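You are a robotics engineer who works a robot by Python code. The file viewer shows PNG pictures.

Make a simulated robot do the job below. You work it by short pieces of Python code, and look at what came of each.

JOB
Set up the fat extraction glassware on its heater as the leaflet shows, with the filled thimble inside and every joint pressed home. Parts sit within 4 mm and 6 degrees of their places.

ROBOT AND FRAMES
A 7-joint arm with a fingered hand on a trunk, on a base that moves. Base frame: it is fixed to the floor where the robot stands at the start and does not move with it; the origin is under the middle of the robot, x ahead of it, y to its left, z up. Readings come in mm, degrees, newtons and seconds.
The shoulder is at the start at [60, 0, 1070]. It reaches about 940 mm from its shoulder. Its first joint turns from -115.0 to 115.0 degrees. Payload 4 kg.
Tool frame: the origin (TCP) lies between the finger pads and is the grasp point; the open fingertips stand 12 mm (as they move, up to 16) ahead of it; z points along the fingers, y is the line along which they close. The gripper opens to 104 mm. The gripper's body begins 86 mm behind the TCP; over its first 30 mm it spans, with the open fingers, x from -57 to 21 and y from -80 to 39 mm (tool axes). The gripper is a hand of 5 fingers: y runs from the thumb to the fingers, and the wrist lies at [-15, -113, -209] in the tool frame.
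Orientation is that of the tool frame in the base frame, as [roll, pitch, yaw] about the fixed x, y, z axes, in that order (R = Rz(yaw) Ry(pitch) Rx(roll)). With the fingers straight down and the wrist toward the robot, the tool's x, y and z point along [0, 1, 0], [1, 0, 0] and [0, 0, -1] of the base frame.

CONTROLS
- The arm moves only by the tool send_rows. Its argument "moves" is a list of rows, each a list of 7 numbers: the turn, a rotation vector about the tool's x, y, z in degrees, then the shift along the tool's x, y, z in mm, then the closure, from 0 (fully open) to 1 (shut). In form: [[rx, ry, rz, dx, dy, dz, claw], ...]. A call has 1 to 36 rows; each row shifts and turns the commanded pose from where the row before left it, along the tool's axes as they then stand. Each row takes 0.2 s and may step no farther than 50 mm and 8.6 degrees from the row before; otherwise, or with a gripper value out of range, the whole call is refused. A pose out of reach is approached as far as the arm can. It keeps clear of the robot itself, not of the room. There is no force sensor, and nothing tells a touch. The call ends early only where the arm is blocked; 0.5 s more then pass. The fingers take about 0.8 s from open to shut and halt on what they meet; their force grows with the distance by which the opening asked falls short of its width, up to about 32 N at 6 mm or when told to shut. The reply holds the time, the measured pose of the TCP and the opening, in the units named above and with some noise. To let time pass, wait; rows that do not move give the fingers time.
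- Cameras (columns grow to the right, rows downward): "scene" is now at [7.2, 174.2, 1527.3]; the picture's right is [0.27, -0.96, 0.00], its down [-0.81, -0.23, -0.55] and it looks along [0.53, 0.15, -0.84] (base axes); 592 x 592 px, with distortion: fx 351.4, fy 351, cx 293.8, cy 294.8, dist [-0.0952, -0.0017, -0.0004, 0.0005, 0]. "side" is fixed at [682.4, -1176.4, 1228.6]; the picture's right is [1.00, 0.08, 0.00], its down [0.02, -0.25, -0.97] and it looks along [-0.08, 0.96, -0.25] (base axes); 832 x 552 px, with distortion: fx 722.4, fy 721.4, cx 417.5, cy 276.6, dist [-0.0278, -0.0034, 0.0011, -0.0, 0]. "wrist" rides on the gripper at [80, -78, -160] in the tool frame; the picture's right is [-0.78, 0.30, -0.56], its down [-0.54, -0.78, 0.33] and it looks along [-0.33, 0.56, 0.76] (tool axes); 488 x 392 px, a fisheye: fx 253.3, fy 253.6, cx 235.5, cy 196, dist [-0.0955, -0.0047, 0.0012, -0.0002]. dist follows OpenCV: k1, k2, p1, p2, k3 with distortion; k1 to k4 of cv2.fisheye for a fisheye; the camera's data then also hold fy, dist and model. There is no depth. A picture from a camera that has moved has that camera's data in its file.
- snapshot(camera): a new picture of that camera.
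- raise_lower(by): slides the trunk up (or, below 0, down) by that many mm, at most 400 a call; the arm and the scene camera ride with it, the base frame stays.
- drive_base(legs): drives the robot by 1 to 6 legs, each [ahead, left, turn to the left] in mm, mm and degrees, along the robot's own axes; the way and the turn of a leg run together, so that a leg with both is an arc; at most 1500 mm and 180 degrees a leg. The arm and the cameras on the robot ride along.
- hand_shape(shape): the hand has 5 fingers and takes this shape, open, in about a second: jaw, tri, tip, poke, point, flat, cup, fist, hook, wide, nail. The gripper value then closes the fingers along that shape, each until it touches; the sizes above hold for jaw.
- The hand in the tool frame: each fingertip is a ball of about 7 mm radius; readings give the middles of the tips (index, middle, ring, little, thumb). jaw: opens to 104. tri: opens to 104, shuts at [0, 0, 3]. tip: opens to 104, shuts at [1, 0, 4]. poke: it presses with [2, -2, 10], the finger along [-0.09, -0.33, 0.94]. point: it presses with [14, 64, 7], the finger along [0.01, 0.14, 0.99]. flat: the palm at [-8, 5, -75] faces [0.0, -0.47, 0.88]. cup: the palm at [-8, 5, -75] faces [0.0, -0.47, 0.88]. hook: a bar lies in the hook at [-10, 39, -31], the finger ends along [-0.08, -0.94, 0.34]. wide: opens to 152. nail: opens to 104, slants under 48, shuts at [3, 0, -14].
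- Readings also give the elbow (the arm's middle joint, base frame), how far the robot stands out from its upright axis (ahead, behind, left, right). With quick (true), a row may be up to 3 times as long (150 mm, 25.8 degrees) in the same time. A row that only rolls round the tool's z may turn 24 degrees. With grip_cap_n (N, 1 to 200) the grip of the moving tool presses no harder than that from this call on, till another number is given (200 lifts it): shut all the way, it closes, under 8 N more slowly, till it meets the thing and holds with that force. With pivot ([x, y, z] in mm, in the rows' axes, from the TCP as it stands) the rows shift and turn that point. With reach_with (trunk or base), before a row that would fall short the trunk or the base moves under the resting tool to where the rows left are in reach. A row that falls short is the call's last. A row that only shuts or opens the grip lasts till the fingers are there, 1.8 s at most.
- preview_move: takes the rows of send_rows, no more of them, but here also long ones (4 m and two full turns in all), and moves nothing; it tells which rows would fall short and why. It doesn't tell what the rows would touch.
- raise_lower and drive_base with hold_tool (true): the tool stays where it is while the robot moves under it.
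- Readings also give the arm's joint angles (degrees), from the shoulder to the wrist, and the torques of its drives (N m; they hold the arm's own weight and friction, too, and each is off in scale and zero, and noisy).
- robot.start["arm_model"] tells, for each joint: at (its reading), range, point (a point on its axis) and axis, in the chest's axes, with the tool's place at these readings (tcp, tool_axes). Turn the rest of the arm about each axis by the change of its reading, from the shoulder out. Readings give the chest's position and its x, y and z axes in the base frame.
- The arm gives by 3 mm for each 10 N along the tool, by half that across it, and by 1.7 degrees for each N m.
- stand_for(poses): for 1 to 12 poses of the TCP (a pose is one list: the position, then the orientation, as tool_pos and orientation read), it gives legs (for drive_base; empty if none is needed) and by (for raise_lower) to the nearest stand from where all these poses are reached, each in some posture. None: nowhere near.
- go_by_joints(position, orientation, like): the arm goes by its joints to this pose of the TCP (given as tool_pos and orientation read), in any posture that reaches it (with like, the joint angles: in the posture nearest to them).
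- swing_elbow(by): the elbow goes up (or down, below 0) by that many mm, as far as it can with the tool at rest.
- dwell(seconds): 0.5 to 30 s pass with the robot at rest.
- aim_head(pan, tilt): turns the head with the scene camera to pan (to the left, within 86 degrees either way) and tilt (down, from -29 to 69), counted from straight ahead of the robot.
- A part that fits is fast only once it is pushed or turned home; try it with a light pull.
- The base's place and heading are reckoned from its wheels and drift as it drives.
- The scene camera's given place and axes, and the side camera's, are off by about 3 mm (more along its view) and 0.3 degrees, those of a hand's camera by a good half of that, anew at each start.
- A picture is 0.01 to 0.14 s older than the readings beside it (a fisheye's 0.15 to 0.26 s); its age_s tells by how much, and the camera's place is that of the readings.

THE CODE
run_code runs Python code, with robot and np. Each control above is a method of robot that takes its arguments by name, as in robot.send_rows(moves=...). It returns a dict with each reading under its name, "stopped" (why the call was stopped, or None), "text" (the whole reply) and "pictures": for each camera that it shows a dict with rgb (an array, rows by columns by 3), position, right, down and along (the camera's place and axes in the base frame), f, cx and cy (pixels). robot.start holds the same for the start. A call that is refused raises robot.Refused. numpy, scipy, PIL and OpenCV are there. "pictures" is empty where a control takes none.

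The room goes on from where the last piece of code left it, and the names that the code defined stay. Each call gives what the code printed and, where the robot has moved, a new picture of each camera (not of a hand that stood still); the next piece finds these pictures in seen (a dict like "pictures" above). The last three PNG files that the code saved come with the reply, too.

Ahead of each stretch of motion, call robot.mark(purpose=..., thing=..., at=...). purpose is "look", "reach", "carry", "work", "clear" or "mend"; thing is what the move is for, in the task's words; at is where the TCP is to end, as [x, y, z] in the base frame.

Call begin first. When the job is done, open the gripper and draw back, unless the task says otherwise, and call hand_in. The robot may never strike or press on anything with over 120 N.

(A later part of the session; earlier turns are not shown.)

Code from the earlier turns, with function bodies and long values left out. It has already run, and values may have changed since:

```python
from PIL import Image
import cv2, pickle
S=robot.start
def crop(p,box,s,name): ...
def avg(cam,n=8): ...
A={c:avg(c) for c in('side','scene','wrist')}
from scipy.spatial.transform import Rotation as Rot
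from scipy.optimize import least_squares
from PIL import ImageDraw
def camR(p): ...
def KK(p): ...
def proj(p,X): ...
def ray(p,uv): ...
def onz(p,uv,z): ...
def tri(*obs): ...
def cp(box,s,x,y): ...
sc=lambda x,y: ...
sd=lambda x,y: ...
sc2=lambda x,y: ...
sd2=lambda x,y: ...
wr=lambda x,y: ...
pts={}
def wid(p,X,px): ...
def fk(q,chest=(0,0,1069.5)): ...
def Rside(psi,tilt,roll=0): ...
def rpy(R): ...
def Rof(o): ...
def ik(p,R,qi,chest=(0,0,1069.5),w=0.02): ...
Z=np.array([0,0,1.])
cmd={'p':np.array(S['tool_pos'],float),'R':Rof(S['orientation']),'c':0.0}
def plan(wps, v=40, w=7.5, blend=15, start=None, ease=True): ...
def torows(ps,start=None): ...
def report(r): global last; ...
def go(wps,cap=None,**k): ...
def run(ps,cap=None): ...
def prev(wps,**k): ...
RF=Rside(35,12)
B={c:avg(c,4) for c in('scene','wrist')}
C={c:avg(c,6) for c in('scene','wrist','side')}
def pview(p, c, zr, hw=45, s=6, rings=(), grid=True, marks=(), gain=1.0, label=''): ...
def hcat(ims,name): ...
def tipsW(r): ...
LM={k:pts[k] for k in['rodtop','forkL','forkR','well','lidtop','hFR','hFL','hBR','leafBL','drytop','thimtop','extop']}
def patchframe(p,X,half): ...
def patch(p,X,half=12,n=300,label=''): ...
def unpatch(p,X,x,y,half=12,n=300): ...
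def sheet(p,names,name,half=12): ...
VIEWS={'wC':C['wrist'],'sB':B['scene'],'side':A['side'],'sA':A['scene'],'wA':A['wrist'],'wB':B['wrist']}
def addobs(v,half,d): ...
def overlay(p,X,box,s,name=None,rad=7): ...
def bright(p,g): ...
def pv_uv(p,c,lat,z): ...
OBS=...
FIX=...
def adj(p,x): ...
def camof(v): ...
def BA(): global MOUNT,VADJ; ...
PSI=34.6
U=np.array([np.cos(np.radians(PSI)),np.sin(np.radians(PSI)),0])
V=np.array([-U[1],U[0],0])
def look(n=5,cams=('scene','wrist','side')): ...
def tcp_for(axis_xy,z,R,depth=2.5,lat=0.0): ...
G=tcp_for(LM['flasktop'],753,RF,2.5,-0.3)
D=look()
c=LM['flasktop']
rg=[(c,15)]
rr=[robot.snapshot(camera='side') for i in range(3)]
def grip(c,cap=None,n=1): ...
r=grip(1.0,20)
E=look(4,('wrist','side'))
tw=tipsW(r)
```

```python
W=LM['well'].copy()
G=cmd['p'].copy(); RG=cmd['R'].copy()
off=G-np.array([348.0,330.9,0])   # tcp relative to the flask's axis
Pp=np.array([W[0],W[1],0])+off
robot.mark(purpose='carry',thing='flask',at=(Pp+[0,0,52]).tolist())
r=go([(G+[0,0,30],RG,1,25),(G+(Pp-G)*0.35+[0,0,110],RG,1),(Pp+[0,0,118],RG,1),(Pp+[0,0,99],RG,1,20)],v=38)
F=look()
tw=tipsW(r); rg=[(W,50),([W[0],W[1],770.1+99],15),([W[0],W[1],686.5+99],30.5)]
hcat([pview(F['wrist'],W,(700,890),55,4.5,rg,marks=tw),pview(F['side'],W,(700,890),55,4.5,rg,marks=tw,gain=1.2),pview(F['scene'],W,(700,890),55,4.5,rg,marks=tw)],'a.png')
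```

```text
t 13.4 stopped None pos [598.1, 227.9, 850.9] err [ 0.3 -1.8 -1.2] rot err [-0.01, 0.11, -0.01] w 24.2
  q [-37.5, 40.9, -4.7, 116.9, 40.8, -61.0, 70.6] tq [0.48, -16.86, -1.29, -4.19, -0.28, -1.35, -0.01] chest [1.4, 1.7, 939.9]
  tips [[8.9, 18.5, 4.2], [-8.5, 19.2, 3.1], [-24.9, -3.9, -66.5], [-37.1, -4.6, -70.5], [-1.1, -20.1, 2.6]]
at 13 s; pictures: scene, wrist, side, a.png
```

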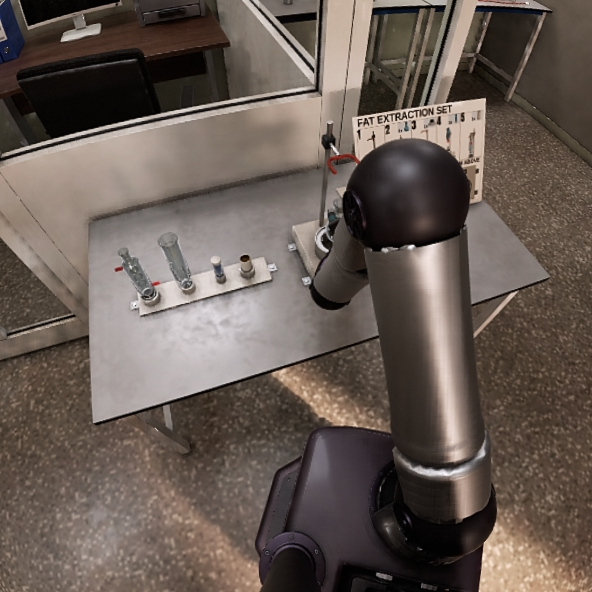

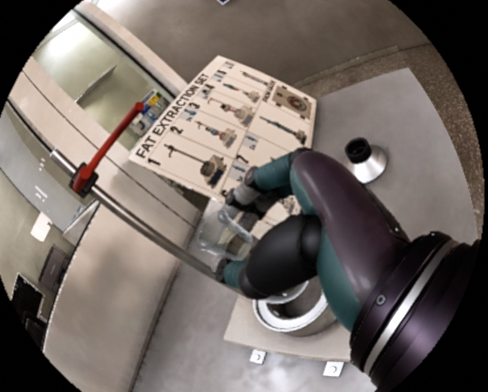

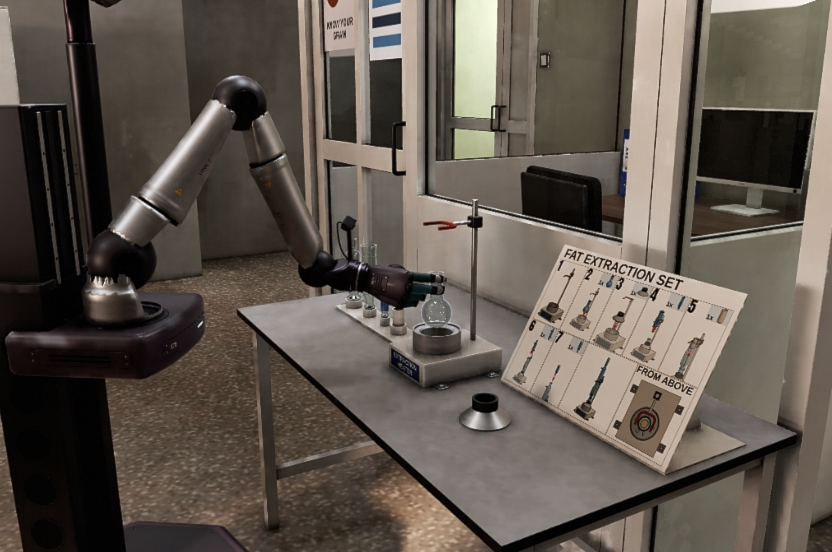

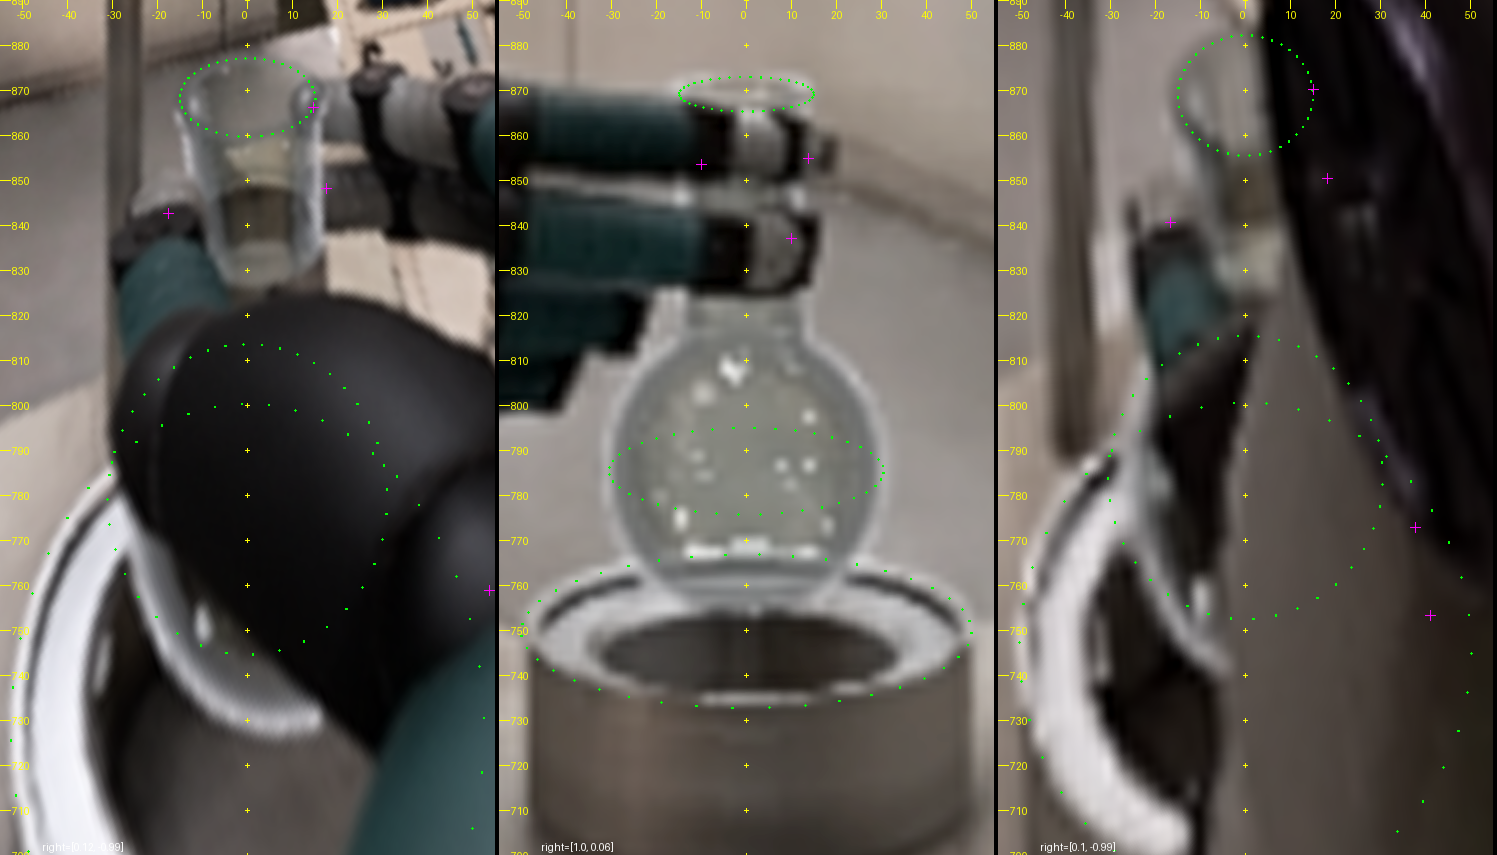

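```python
def vview(p,X,half,s=6,gain=1.0,half_v=None):
    # upright pinhole view aimed at X; half in mm at X's distance; returns image and projector
    X=np.array(X,float); a=X-p['position']; dist=np.linalg.norm(a); a/=dist; rt=np.cross(a,Z); rt/=np.linalg.norm(rt); dn=np.cross(a,rt); hv=half_v or half
    gx=(np.arange(int(2*half*s))+.5)/s-half; gy=(np.arange(int(2*hv*s))+.5)/s-hv
    uv=proj(p,X+gx[None,:,None]*rt+gy[:,None,None]*dn).astype('float32'); im=cv2.remap(p['rgb'],uv[...,0],uv[...,1],cv2.INTER_CUBIC)
    if gain!=1: im=(255*(im/255.)**(1/gain)).astype('uint8')
    def pr(Y):
        v=np.atleast_2d(Y)-p['position']; k=dist/(v@a); return np.stack([((v@rt)*k+half)*s,((v@dn)*k+hv)*s],1)
    def inv(x,y): return proj(p,X+(x/s-half)*rt+(y/s-hv)*dn)
    return Image.fromarray(im),pr,inv
def sil(p,o,ax,prof,step=3):
    # silhouette points of a body of revolution; prof [(h,r)] along ax from o
    ax=np.array(ax,float); ax/=np.linalg.norm(ax); out=[]
    for (h0,r0),(h1,r1) in zip(prof[:-1],prof[1:]):
        if abs(h1-h0)<1e-6: continue
        m=(r1-r0)/(h1-h0)
        for h in np.linspace(h0,h1,max(2,int(abs(h1-h0)/step)+1)):
            r=r0+m*(h-h0); cc=o+h*ax; v=p['position']-cc; va=v@ax; vp=v-va*ax; d=np.linalg.norm(vp); e1=vp/d; e2=np.cross(ax,e1); cs=(r+m*va)/d
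            if abs(cs)<1: sn=np.sqrt(1-cs*cs); out+=[cc+r*(cs*e1+sn*e2),cc+r*(cs*e1-sn*e2)]
    return np.array(out)
def ring(o,ax,h,r,n=36):
    ax=np.array(ax,float); ax/=np.linalg.norm(ax); e1=np.cross(ax,[0,1,0]); e1/=np.linalg.norm(e1); e2=np.cross(ax,e1); a=np.linspace(0,2*np.pi,n,endpoint=False)
    return o+h*ax+r*(np.cos(a)[:,None]*e1+np.sin(a)[:,None]*e2)
def sph(p,cn,r,n=60):
    v=p['position']-cn; d=np.linalg.norm(v); return ring(cn,v,r*r/d,r*np.sqrt(1-(r/d)**2),n)
def show(p,X,half,s,sets,gain=1.0,hv=None):
    im,pr,inv=vview(p,X,half,s,gain,hv); dr=ImageDraw.Draw(im); cols=[(0,255,0),(255,0,255),(0,255,255),(255,255,0)]
    for i,Y in enumerate(sets):
        for x,y in pr(Y): dr.ellipse([x-.9,y-.9,x+.9,y+.9],fill=cols[i%4])
    return im
def flaskpts(p,top,ax): 
    ax=np.array(ax,float)/np.linalg.norm(ax); return np.vstack([sil(p,top,ax,[(-40,13.2),(-5,13.2)]),ring(top,ax,0,15),sph(p,top-83.5*ax,30.5)])
tE=np.array([348.0,330.9,770.1]); tF=np.array([W[0]+.3,W[1]-.3,868.5]); axF=[0,0.10,1]
wl=np.vstack([ring(W,Z,0,50,60),ring(W,Z,-4,33.5,60)])
hcat([show(E['wrist'],tE-[0,0,50],50,6,[flaskpts(E['wrist'],tE,Z)],hv=70),show(F['wrist'],tF-[0,0,50],50,6,[flaskpts(F['wrist'],tF,axF),wl],hv=70),show(F['side'],tF-[0,0,70],52,5,[flaskpts(F['side'],tF,axF),wl],hv=80)],'a.png')
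```

```text
at 13 s; pictures: a.png
```

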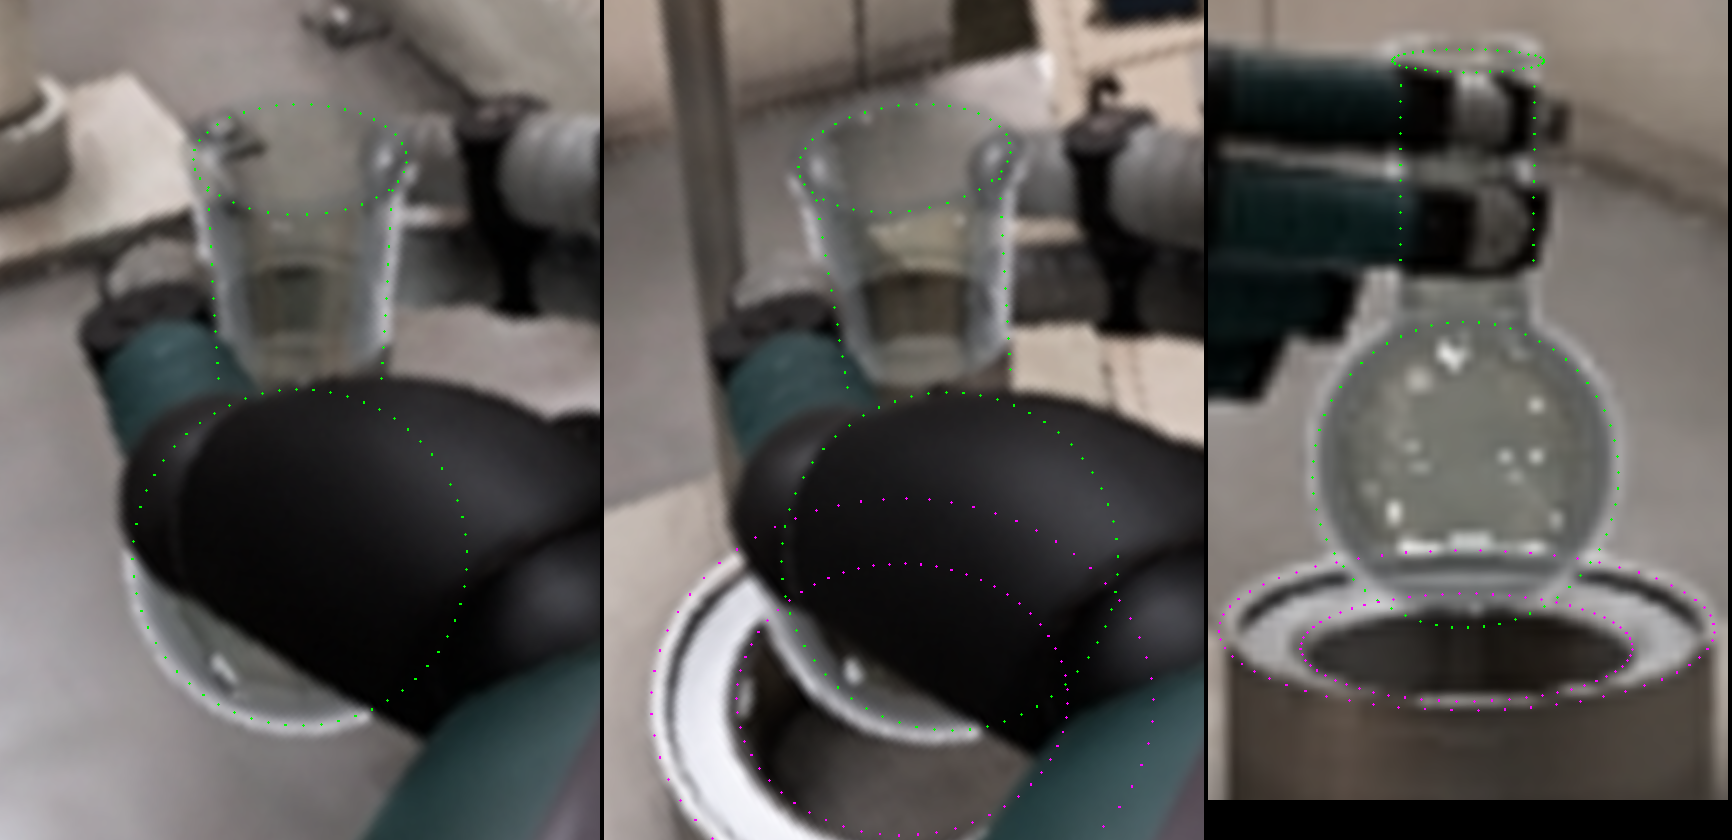

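```python
def force(r,r0):
    q=np.array(r['joint angles']); T,P,Ax=fk(q,r['chest position']); J=np.cross(Ax,T[:3,3]-P)/1000
    dt=np.array(r['joint torques'])-np.array(r0['joint torques']); w=np.array([1,1,1,1,2,2,2.])
    Fv=np.linalg.lstsq(J*w[:,None],dt*w,rcond=None)[0]; print('  force by hand on world',Fv); return Fv
def rot_about(p,R,rv,c):
    Q=Rot.from_rotvec(rv,degrees=True).as_matrix(); return c+Q@(p-c),Q@R
tF=np.array([W[0]+.3,W[1]-.1,868.5])
p1,R1=rot_about(cmd['p'],cmd['R'],[4.9,0,0],tF); p1=p1+[-0.3,0.1,0]
r0=go([(p1+[0,0,-4],R1,1,12),(np.r_[p1[:2],810],R1,1,16)],w=3)
r=go([(np.r_[p1[:2],803],R1,1,5)]); force(r,r0)
F2=look(4,('wrist','side')); tF=np.array([W[0],W[1],820.5])
hcat([show(F2['wrist'],tF-[0,0,50],55,6,[flaskpts(F2['wrist'],tF,Z),wl],hv=70),show(F2['side'],tF-[0,0,50],55,6,[flaskpts(F2['side'],tF,Z),wl],hv=70,gain=1.2)],'a.png')
```

```text
t 15.6 stopped None pos [597.5, 230.4, 809.5] err [-0.  -0.8 -0.5] rot err [0.23, -0.01, 0.06] w 24.0
  q [-35.9, 48.5, -2.7, 115.2, 38.2, -66.0, 79.4] tq [-0.36, -18.07, -0.37, -3.68, -0.36, -1.18, 0.01] chest [1.5, 1.6, 939.9]
  tips [[8.1, 18.5, 3.6], [-8.5, 19.2, 3.1], [-24.9, -3.9, -66.5], [-37.1, -4.6, -70.5], [-1.1, -20.1, 2.6]]
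t 16.5 stopped None pos [596.5, 230.1, 803.6] err [-1.  -1.1  0.6] rot err [0.23, -0.01, 0.06] w 24.0
  q [-35.8, 49.6, -2.7, 114.8, 38.0, -66.6, 79.8] tq [-0.45, -17.06, -0.32, -3.4, -0.38, -1.22, 0.09] chest [1.5, 1.7, 939.9]
  tips [[8.1, 18.5, 3.6], [-8.5, 19.2, 3.1], [-24.9, -3.9, -66.5], [-37.1, -4.6, -70.5], [-1.1, -20.1, 2.6]]
  force by hand on world [-0.4 -0.1 -0.8]
at 16 s; pictures: scene, wrist, side, a.png
```

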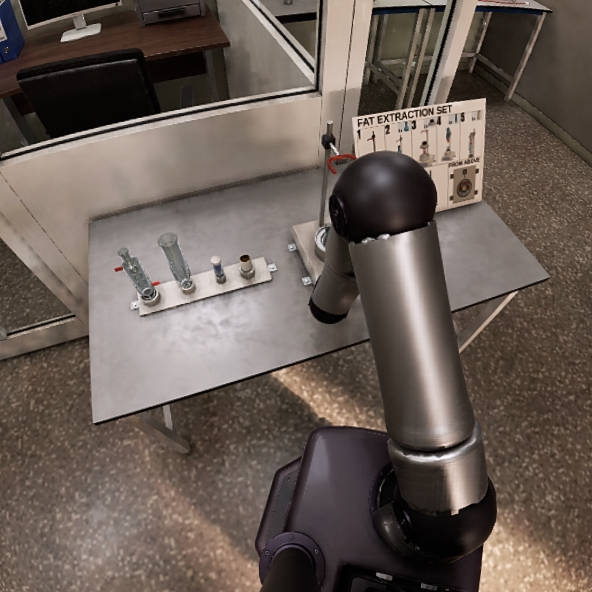

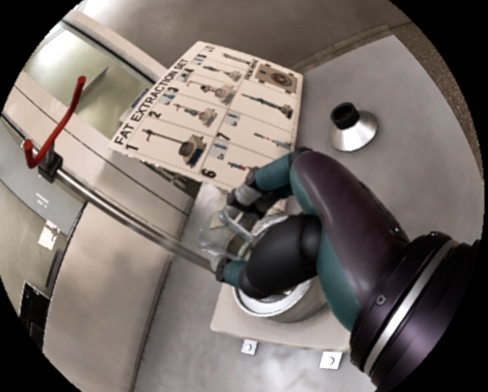

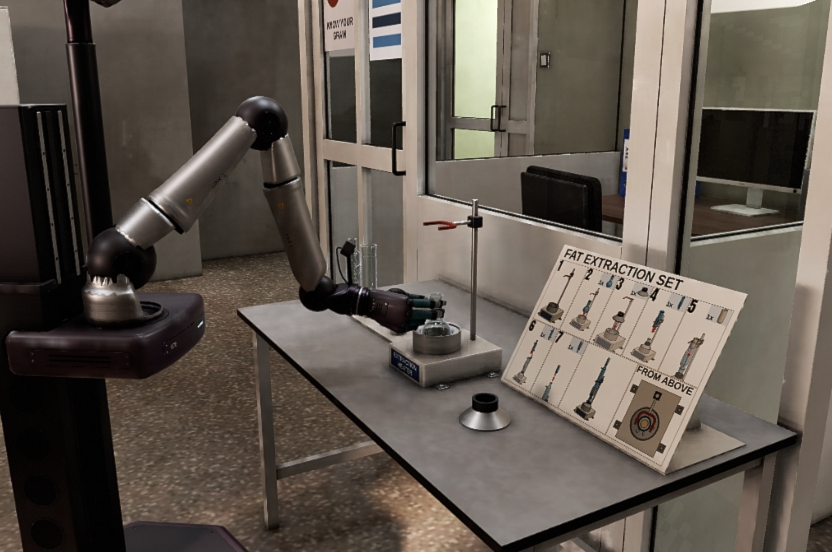

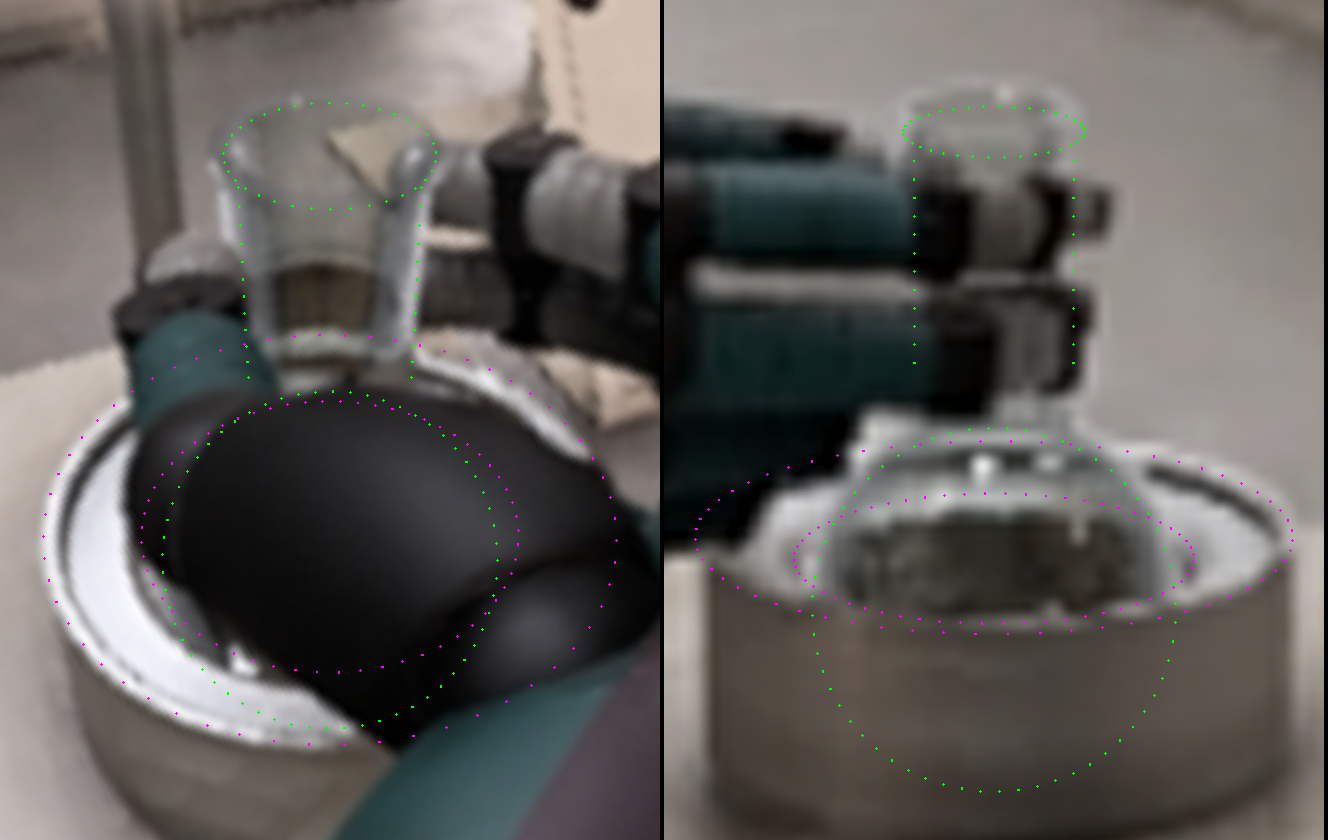

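```python
robot.mark(purpose='work',thing='flask',at=[597.8,231,799])
r=go([(np.r_[p1[:2]+[0.5,0],799],R1,1,4)]); force(r,r0)
F3=look(4,('wrist','side')); tF=np.array([W[0],W[1],818.5])
hcat([show(F3['wrist'],tF-[0,0,48],55,6,[flaskpts(F3['wrist'],tF,Z),wl],hv=70),show(F3['side'],tF-[0,0,48],75,6,[flaskpts(F3['side'],tF,Z),wl],hv=70,gain=1.5)],'a.png')
```

```text
t 17.5 stopped None pos [597.5, 229.6, 801.0] err [-0.5 -1.6  2. ] rot err [0.22, -0.31, -0.04] w 24.0
  q [-35.7, 50.2, -2.7, 114.5, 37.8, -67.0, 80.1] tq [-1.12, -13.47, 0.75, -1.19, -0.29, 0.13, -0.07] chest [1.3, 1.5, 940.0]
  tips [[8.1, 18.5, 3.6], [-8.5, 19.2, 3.1], [-24.9, -3.9, -66.5], [-37.1, -4.6, -70.5], [0.9, -20.5, 3.0]]
  force by hand on world [-2.4  0.1 -6.6]
at 17 s; pictures: scene, wrist, side, a.png
```

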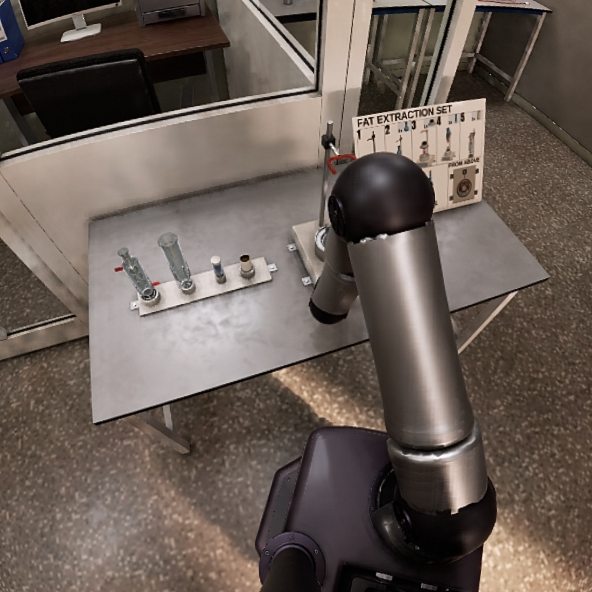

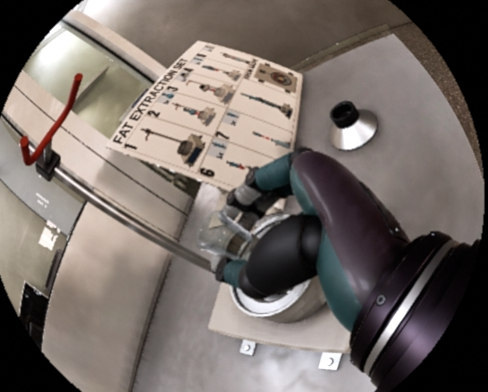

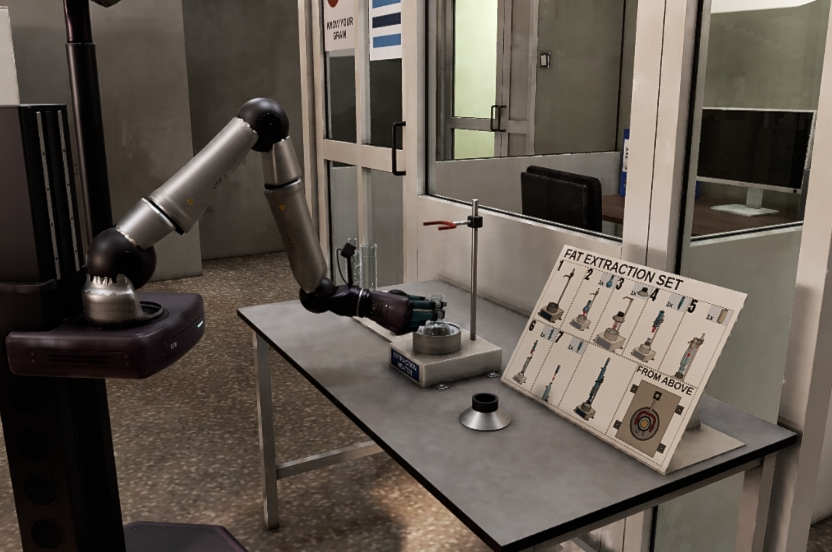

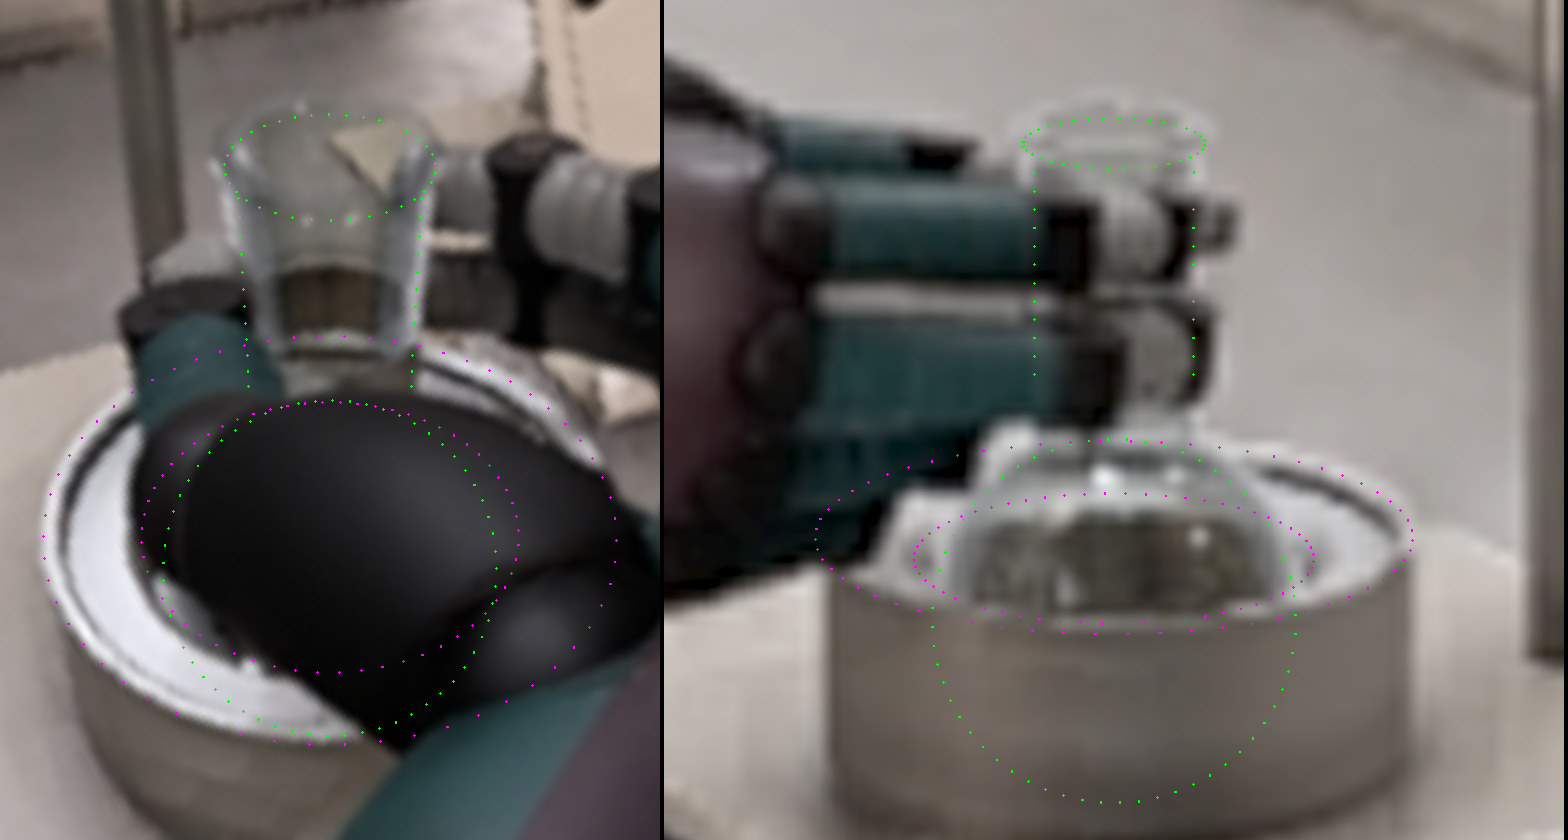

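```python
xy=cmd['p'][:2].copy()
r=go([(np.r_[xy,795.5],R1,1,4)]); force(r,r0)
F4=look(3,('wrist','side'))
r=go([(np.r_[xy,805],R1,1,6)]); force(r,r0)
F5=look(3,('wrist','side')); tF=np.array([W[0],W[1],819.5])
hcat([show(Fk['side'],tF-[0,0,30],45,6,[flaskpts(Fk['side'],tF,Z),wl],hv=50,gain=1.3) for Fk in(F3,F4,F5)],'a.png')
hcat([show(Fk['wrist'],tF-[0,0,30],45,6,[flaskpts(Fk['wrist'],tF,Z),wl],hv=50,gain=1.1) for Fk in(F3,F4,F5)],'b.png')
```

```text
t 18.3 stopped None pos [597.8, 230.3, 801.2] err [-0.2 -0.9  5.7] rot err [0.2, -0.52, -0.13] w 23.6
  q [-35.8, 50.6, -2.7, 114.2, 37.9, -67.4, 80.2] tq [-0.8, -10.14, 1.46, 0.25, -0.58, 1.41, -0.25] chest [0.9, 1.2, 940.1]
  tips [[8.1, 18.5, 3.6], [-8.5, 19.2, 3.1], [-24.9, -3.9, -66.5], [-37.1, -4.6, -70.5], [0.9, -20.5, 3.0]]
  force by hand on world [ -1.1   0.8 -12.6]
t 19.3 stopped None pos [597.9, 230.1, 802.6] err [-0.1 -1.1 -2.4] rot err [0.29, 0.21, 0.05] w 23.9
  q [-35.6, 49.6, -2.6, 114.7, 38.0, -66.4, 79.7] tq [-0.71, -19.25, 0.36, -3.11, -0.62, -1.68, 0.04] chest [1.3, 1.7, 940.2]
  tips [[8.1, 18.5, 3.6], [-8.5, 19.2, 3.1], [-24.9, -3.9, -66.5], [-37.1, -4.6, -70.5], [-1.1, -19.5, 3.4]]
  force by hand on world [-4.  -0.3  2.7]
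at 19 s; pictures: scene, wrist, side, a.png, b.png
```

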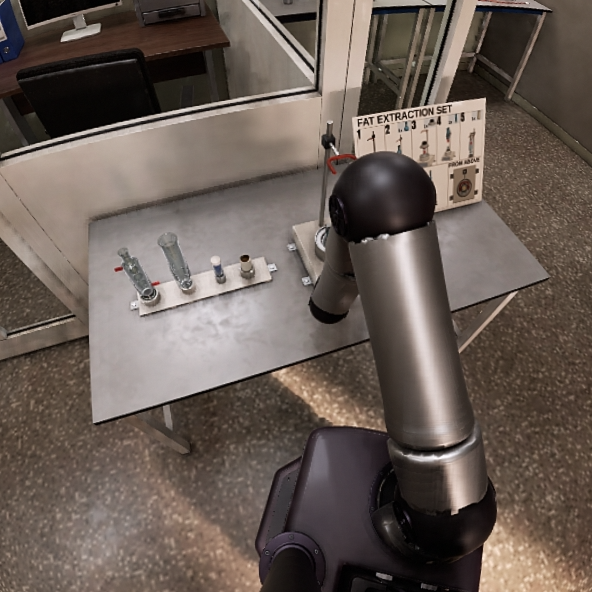

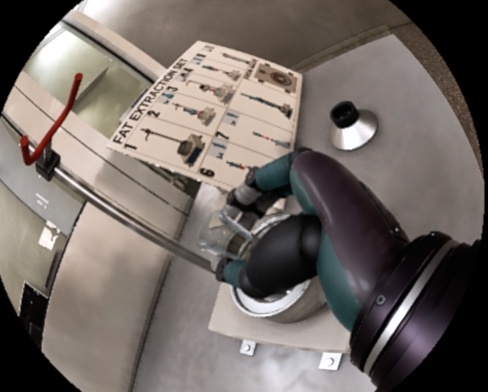

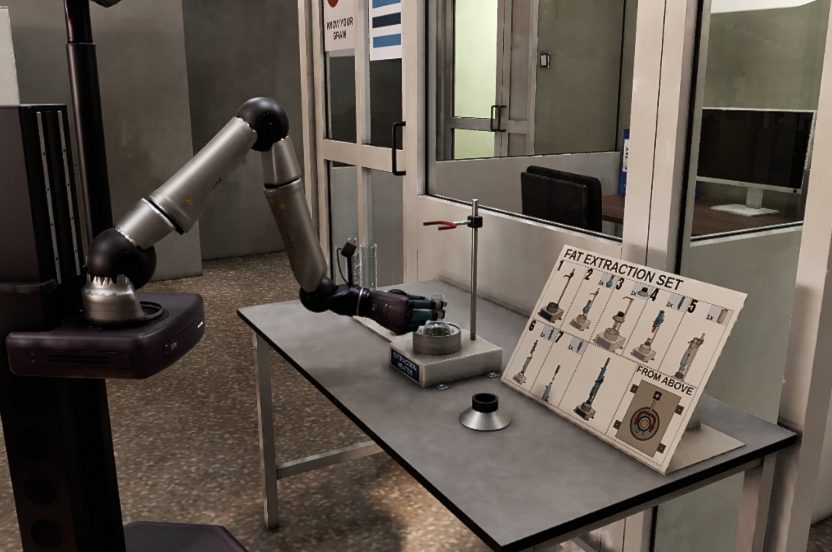

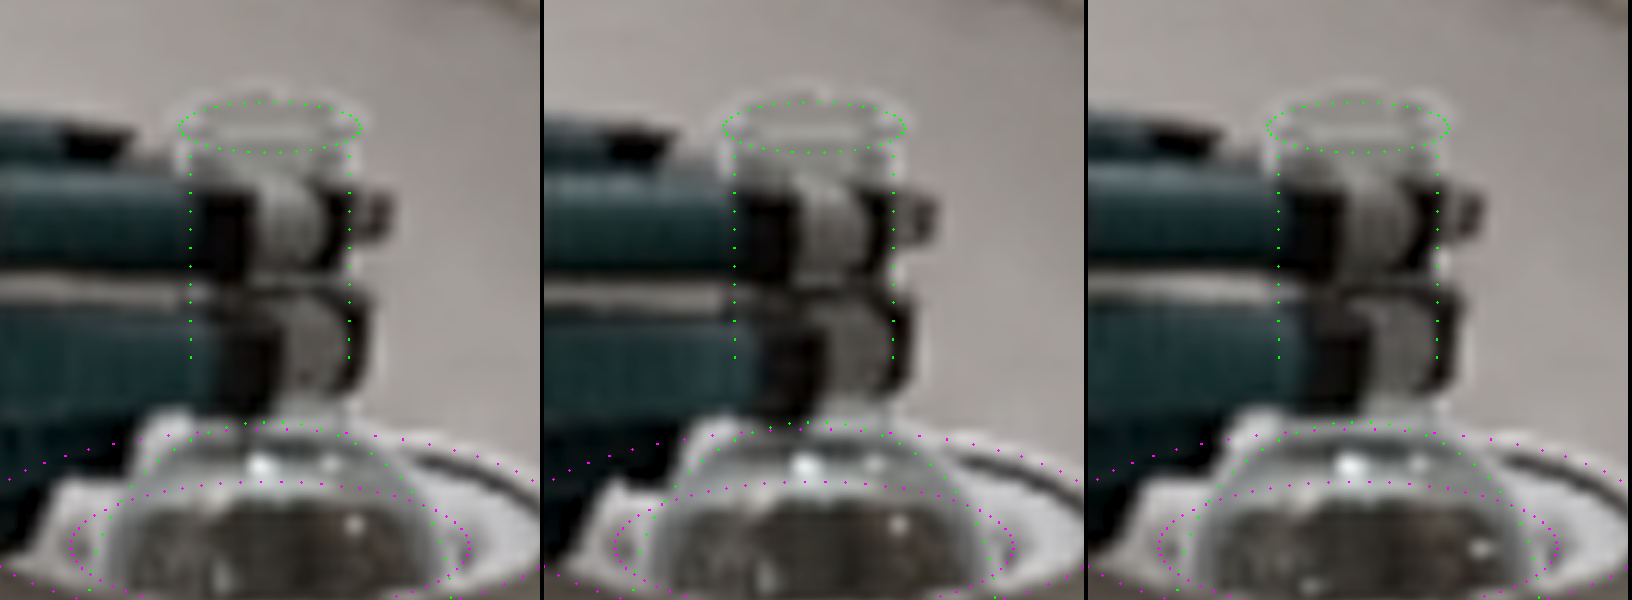

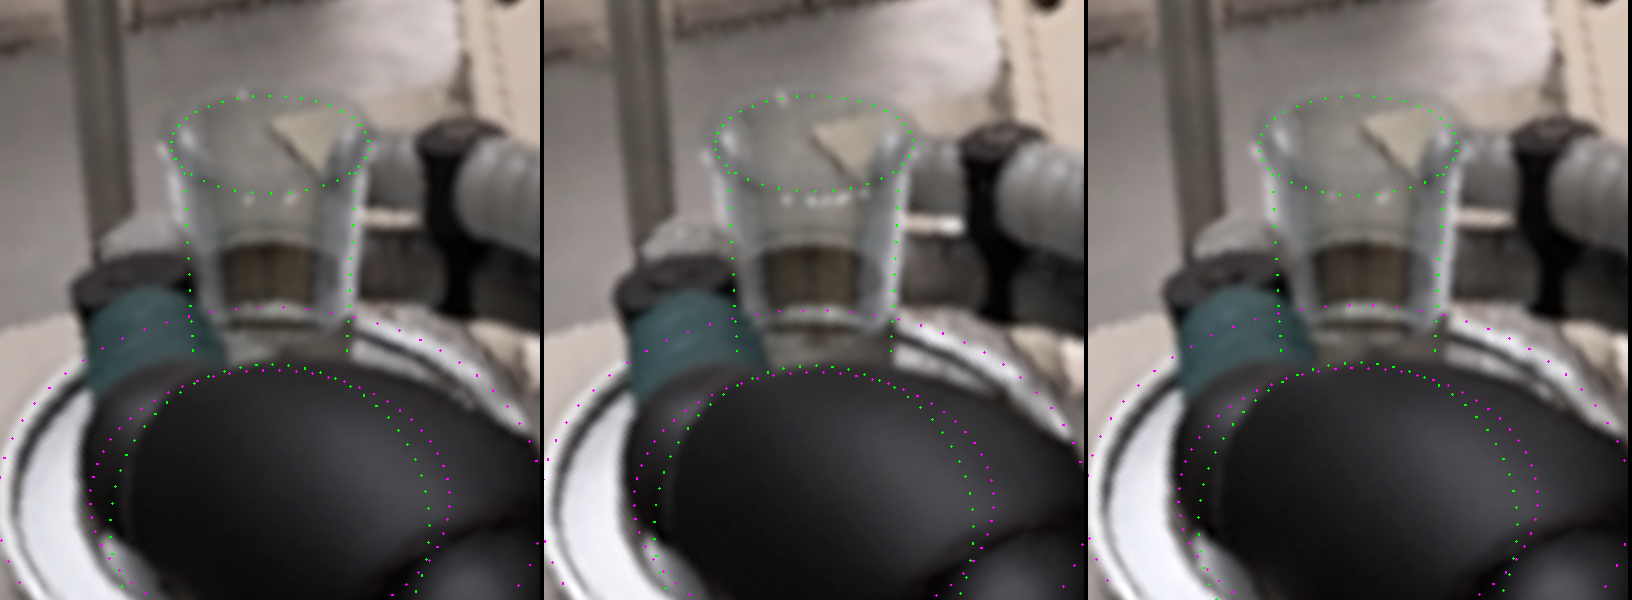

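```python
L=LM['lidtop'].copy(); RL=Rside(28,55)
GL=tcp_for(L,698.5,RL,3.0,-0.3)
robot.mark(purpose='clear',thing='flask',at=(np.r_[xy,803]-50*U).tolist())
r=run([(np.r_[xy,803.5],R1,0.6),(np.r_[xy,803.5],R1,0.45)])
robot.mark(purpose='reach',thing='lid',at=GL.tolist())
p0=np.r_[xy,803.5]
wps=[(p0-55*U+[0,0,14],R1,0.4,25),(p0-65*U-90*V+[0,0,15],Rside(32,30),0.35),(GL-45*RL[:,2],RL,0.33)]
prev(wps)
r=go(wps)
Gk=look()
def lidpts(p,top,ax=Z): return np.vstack([ring(top,ax,0,23),ring(top,ax,0,17.5),ring(top,ax,-43,46,60),sil(p,top,ax,[(-42,46),(-18,23),(0,23)])])
hcat([show(Gk['wrist'],L-[0,0,20],55,5,[lidpts(Gk['wrist'],L),tipsW(r)],gain=1.4),show(Gk['side'],L-[0,0,20],55,5,[lidpts(Gk['side'],L),tipsW(r)],gain=1.4),show(Gk['scene'],L-[0,0,20],55,5,[lidpts(Gk['scene'],L),tipsW(r)],gain=1.4)],'a.png')
hcat([show(Gk[k],tF-[0,0,40],55,5,[flaskpts(Gk[k],tF,Z),wl],hv=70,gain=1.1) for k in('wrist','side','scene')],'b.png')
```

```text
t 20.5 stopped None pos [597.8, 232.3, 803.5] err [-0.2  1.1  0. ] rot err [0.45, 0.14, 0.03] w 57.3
  q [-35.6, 49.6, -2.5, 114.8, 37.9, -66.6, 79.9] tq [0.69, -17.17, -1.28, -3.21, -0.22, -1.24, -0.01] chest [1.2, 1.4, 940.5]
  tips [[8.5, 35.8, 3.9], [-7.5, 35.9, 4.3], [-24.2, -5.9, -59.1], [-37.7, -6.8, -63.6], [0.1, -37.0, 3.2]]
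12 rows: every row is in reach
fingertips at the last pose, as now bent (base frame): [[698.0, -42.0, 737.0], [686.0, -48.0, 728.0], [622.0, -34.0, 770.0], [611.0, -39.0, 767.0], [657.0, 19.0, 734.0]]
t 23.4 stopped None pos [673.1, -15.3, 736.6] err [-1.5 -1.5 -1.2] rot err [0.1, 0.17, -0.09] w 69.4
  q [-24.5, 48.5, -28.3, 101.3, 41.3, -10.1, 43.7] tq [0.06, -17.58, -3.95, -5.13, -0.01, -0.92, -0.02] chest [1.5, 0.9, 940.9]
  tips [[8.4, 41.8, 4.1], [-8.3, 41.9, 4.3], [-25.1, -7.0, -56.0], [-35.7, -8.0, -62.1], [-0.4, -42.2, 3.3]]
at 23 s; pictures: scene, wrist, side, a.png, b.png
```

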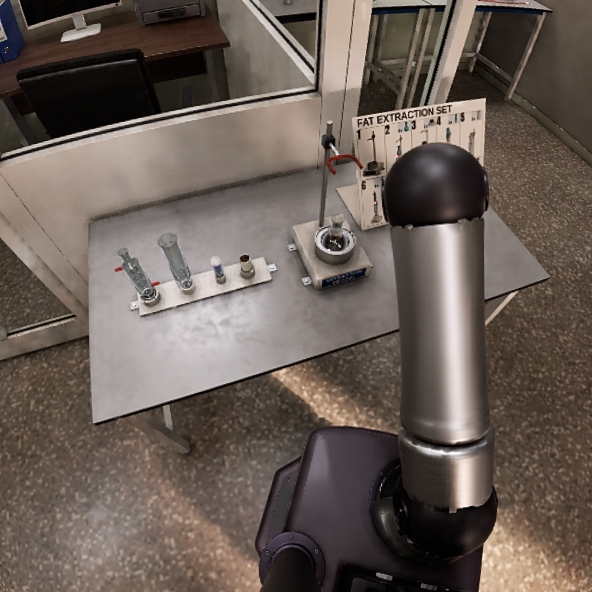

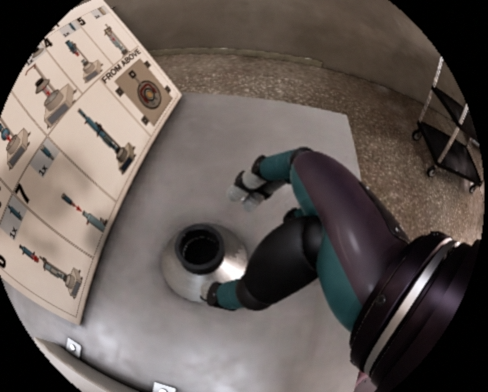

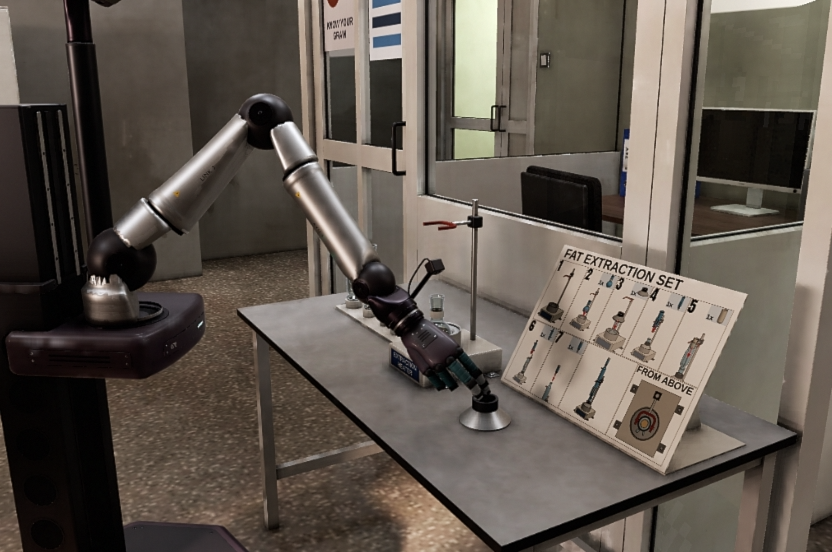

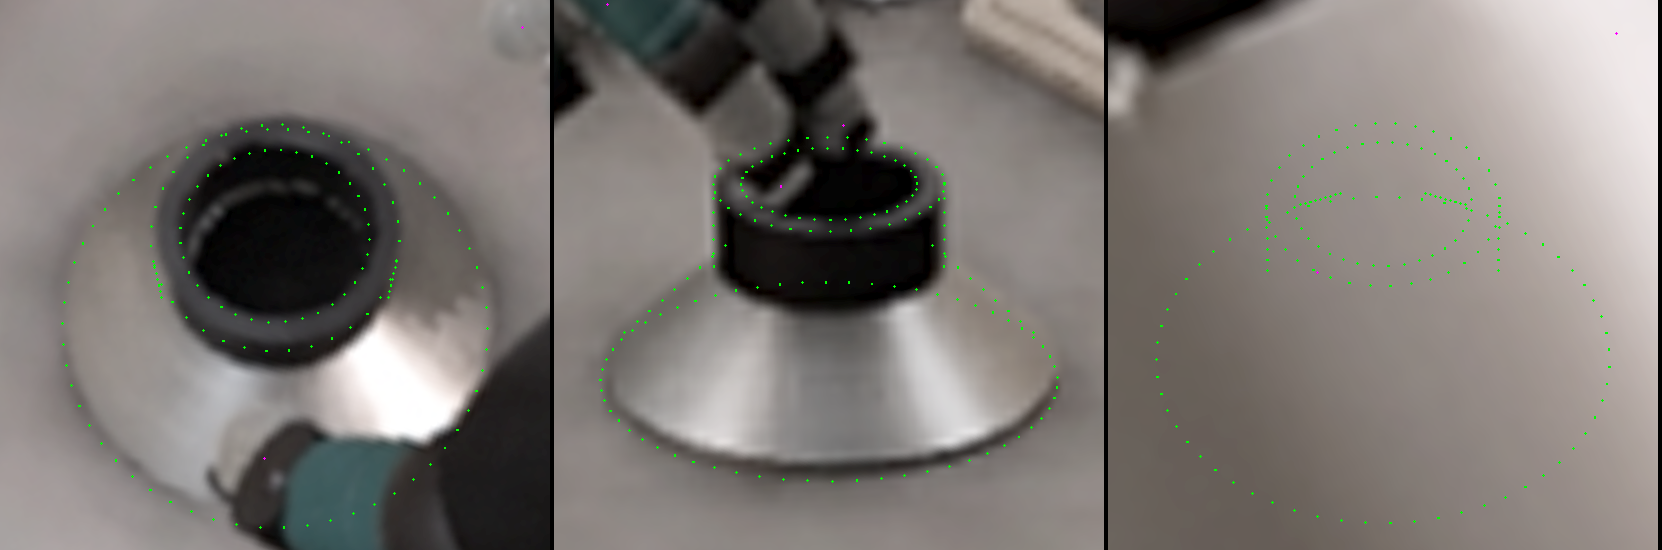

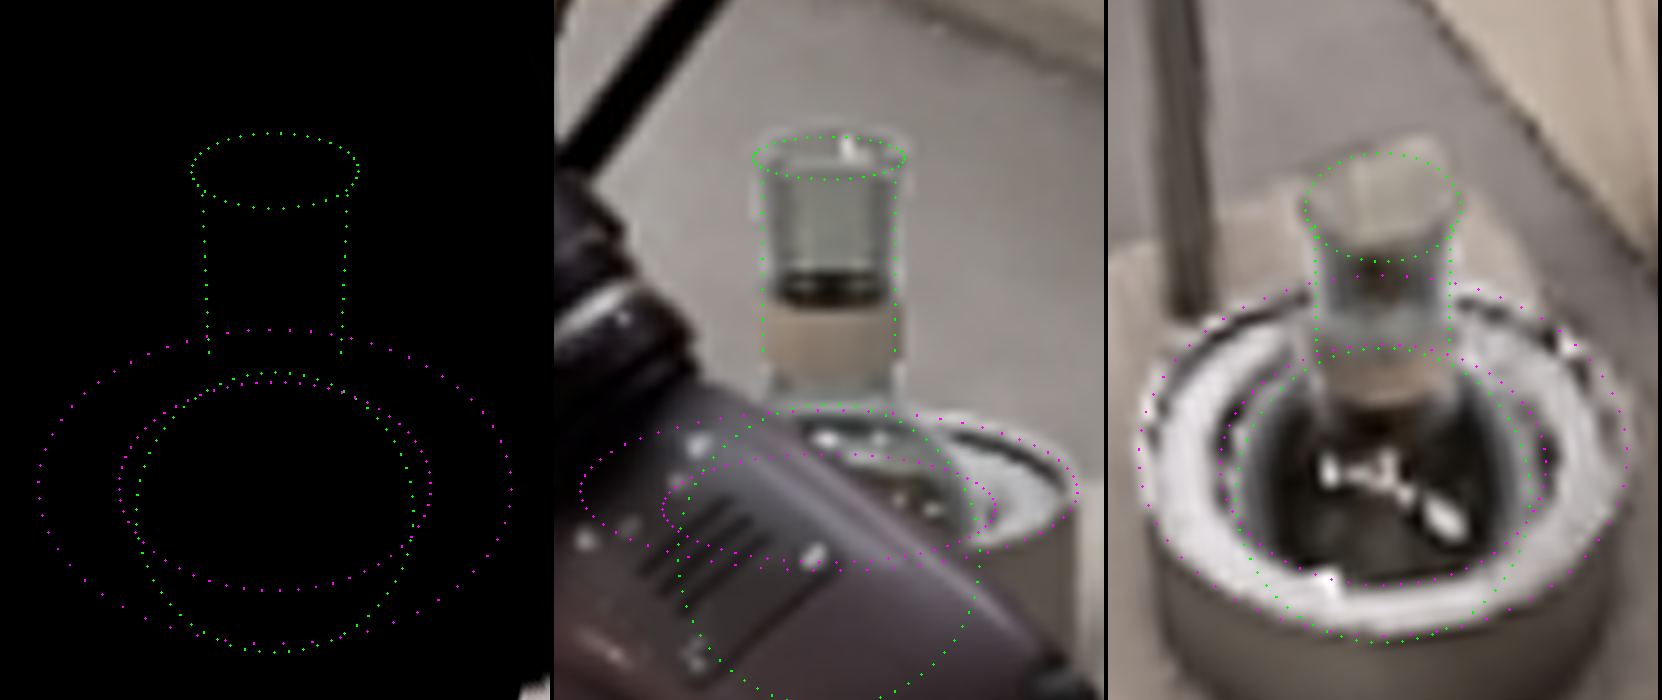

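```python
GL2=GL+[1.3,0.6,0.2]
r=go([(GL2,RL,0.42,18)])
H1=look(3,('wrist','side'))
hcat([show(H1['wrist'],L-[0,0,20],55,5,[lidpts(H1['wrist'],L),tipsW(r)],gain=1.4),show(H1['side'],L-[0,0,20],55,5,[lidpts(H1['side'],L),tipsW(r)],gain=1.4)],'a.png')
print(tipsW(r)-np.r_[L[:2],0])
```

```text
t 24.8 stopped None pos [697.3, -1.8, 699.1] err [-1.3 -0.7 -2.1] rot err [0.03, 0.13, -0.14] w 58.5
  q [-25.3, 56.1, -28.4, 95.0, 44.4, -10.0, 44.8] tq [0.9, -19.08, -3.88, -4.87, -0.04, -1.06, 0.04] chest [1.6, 1.0, 940.9]
  tips [[9.5, 37.6, 4.1], [-9.8, 37.1, 3.6], [-24.9, -6.6, -55.4], [-35.7, -8.0, -62.1], [-0.3, -37.1, 3.0]]
[[ 25.1 -29.7 701.1]
 [ 10.6 -36.7 690.5]
 [-50.6 -19.7 730.3]
 [-62.4 -24.4 729.6]
 [-17.5  32.3 696.5]]
at 25 s; pictures: scene, wrist, side, a.png
```

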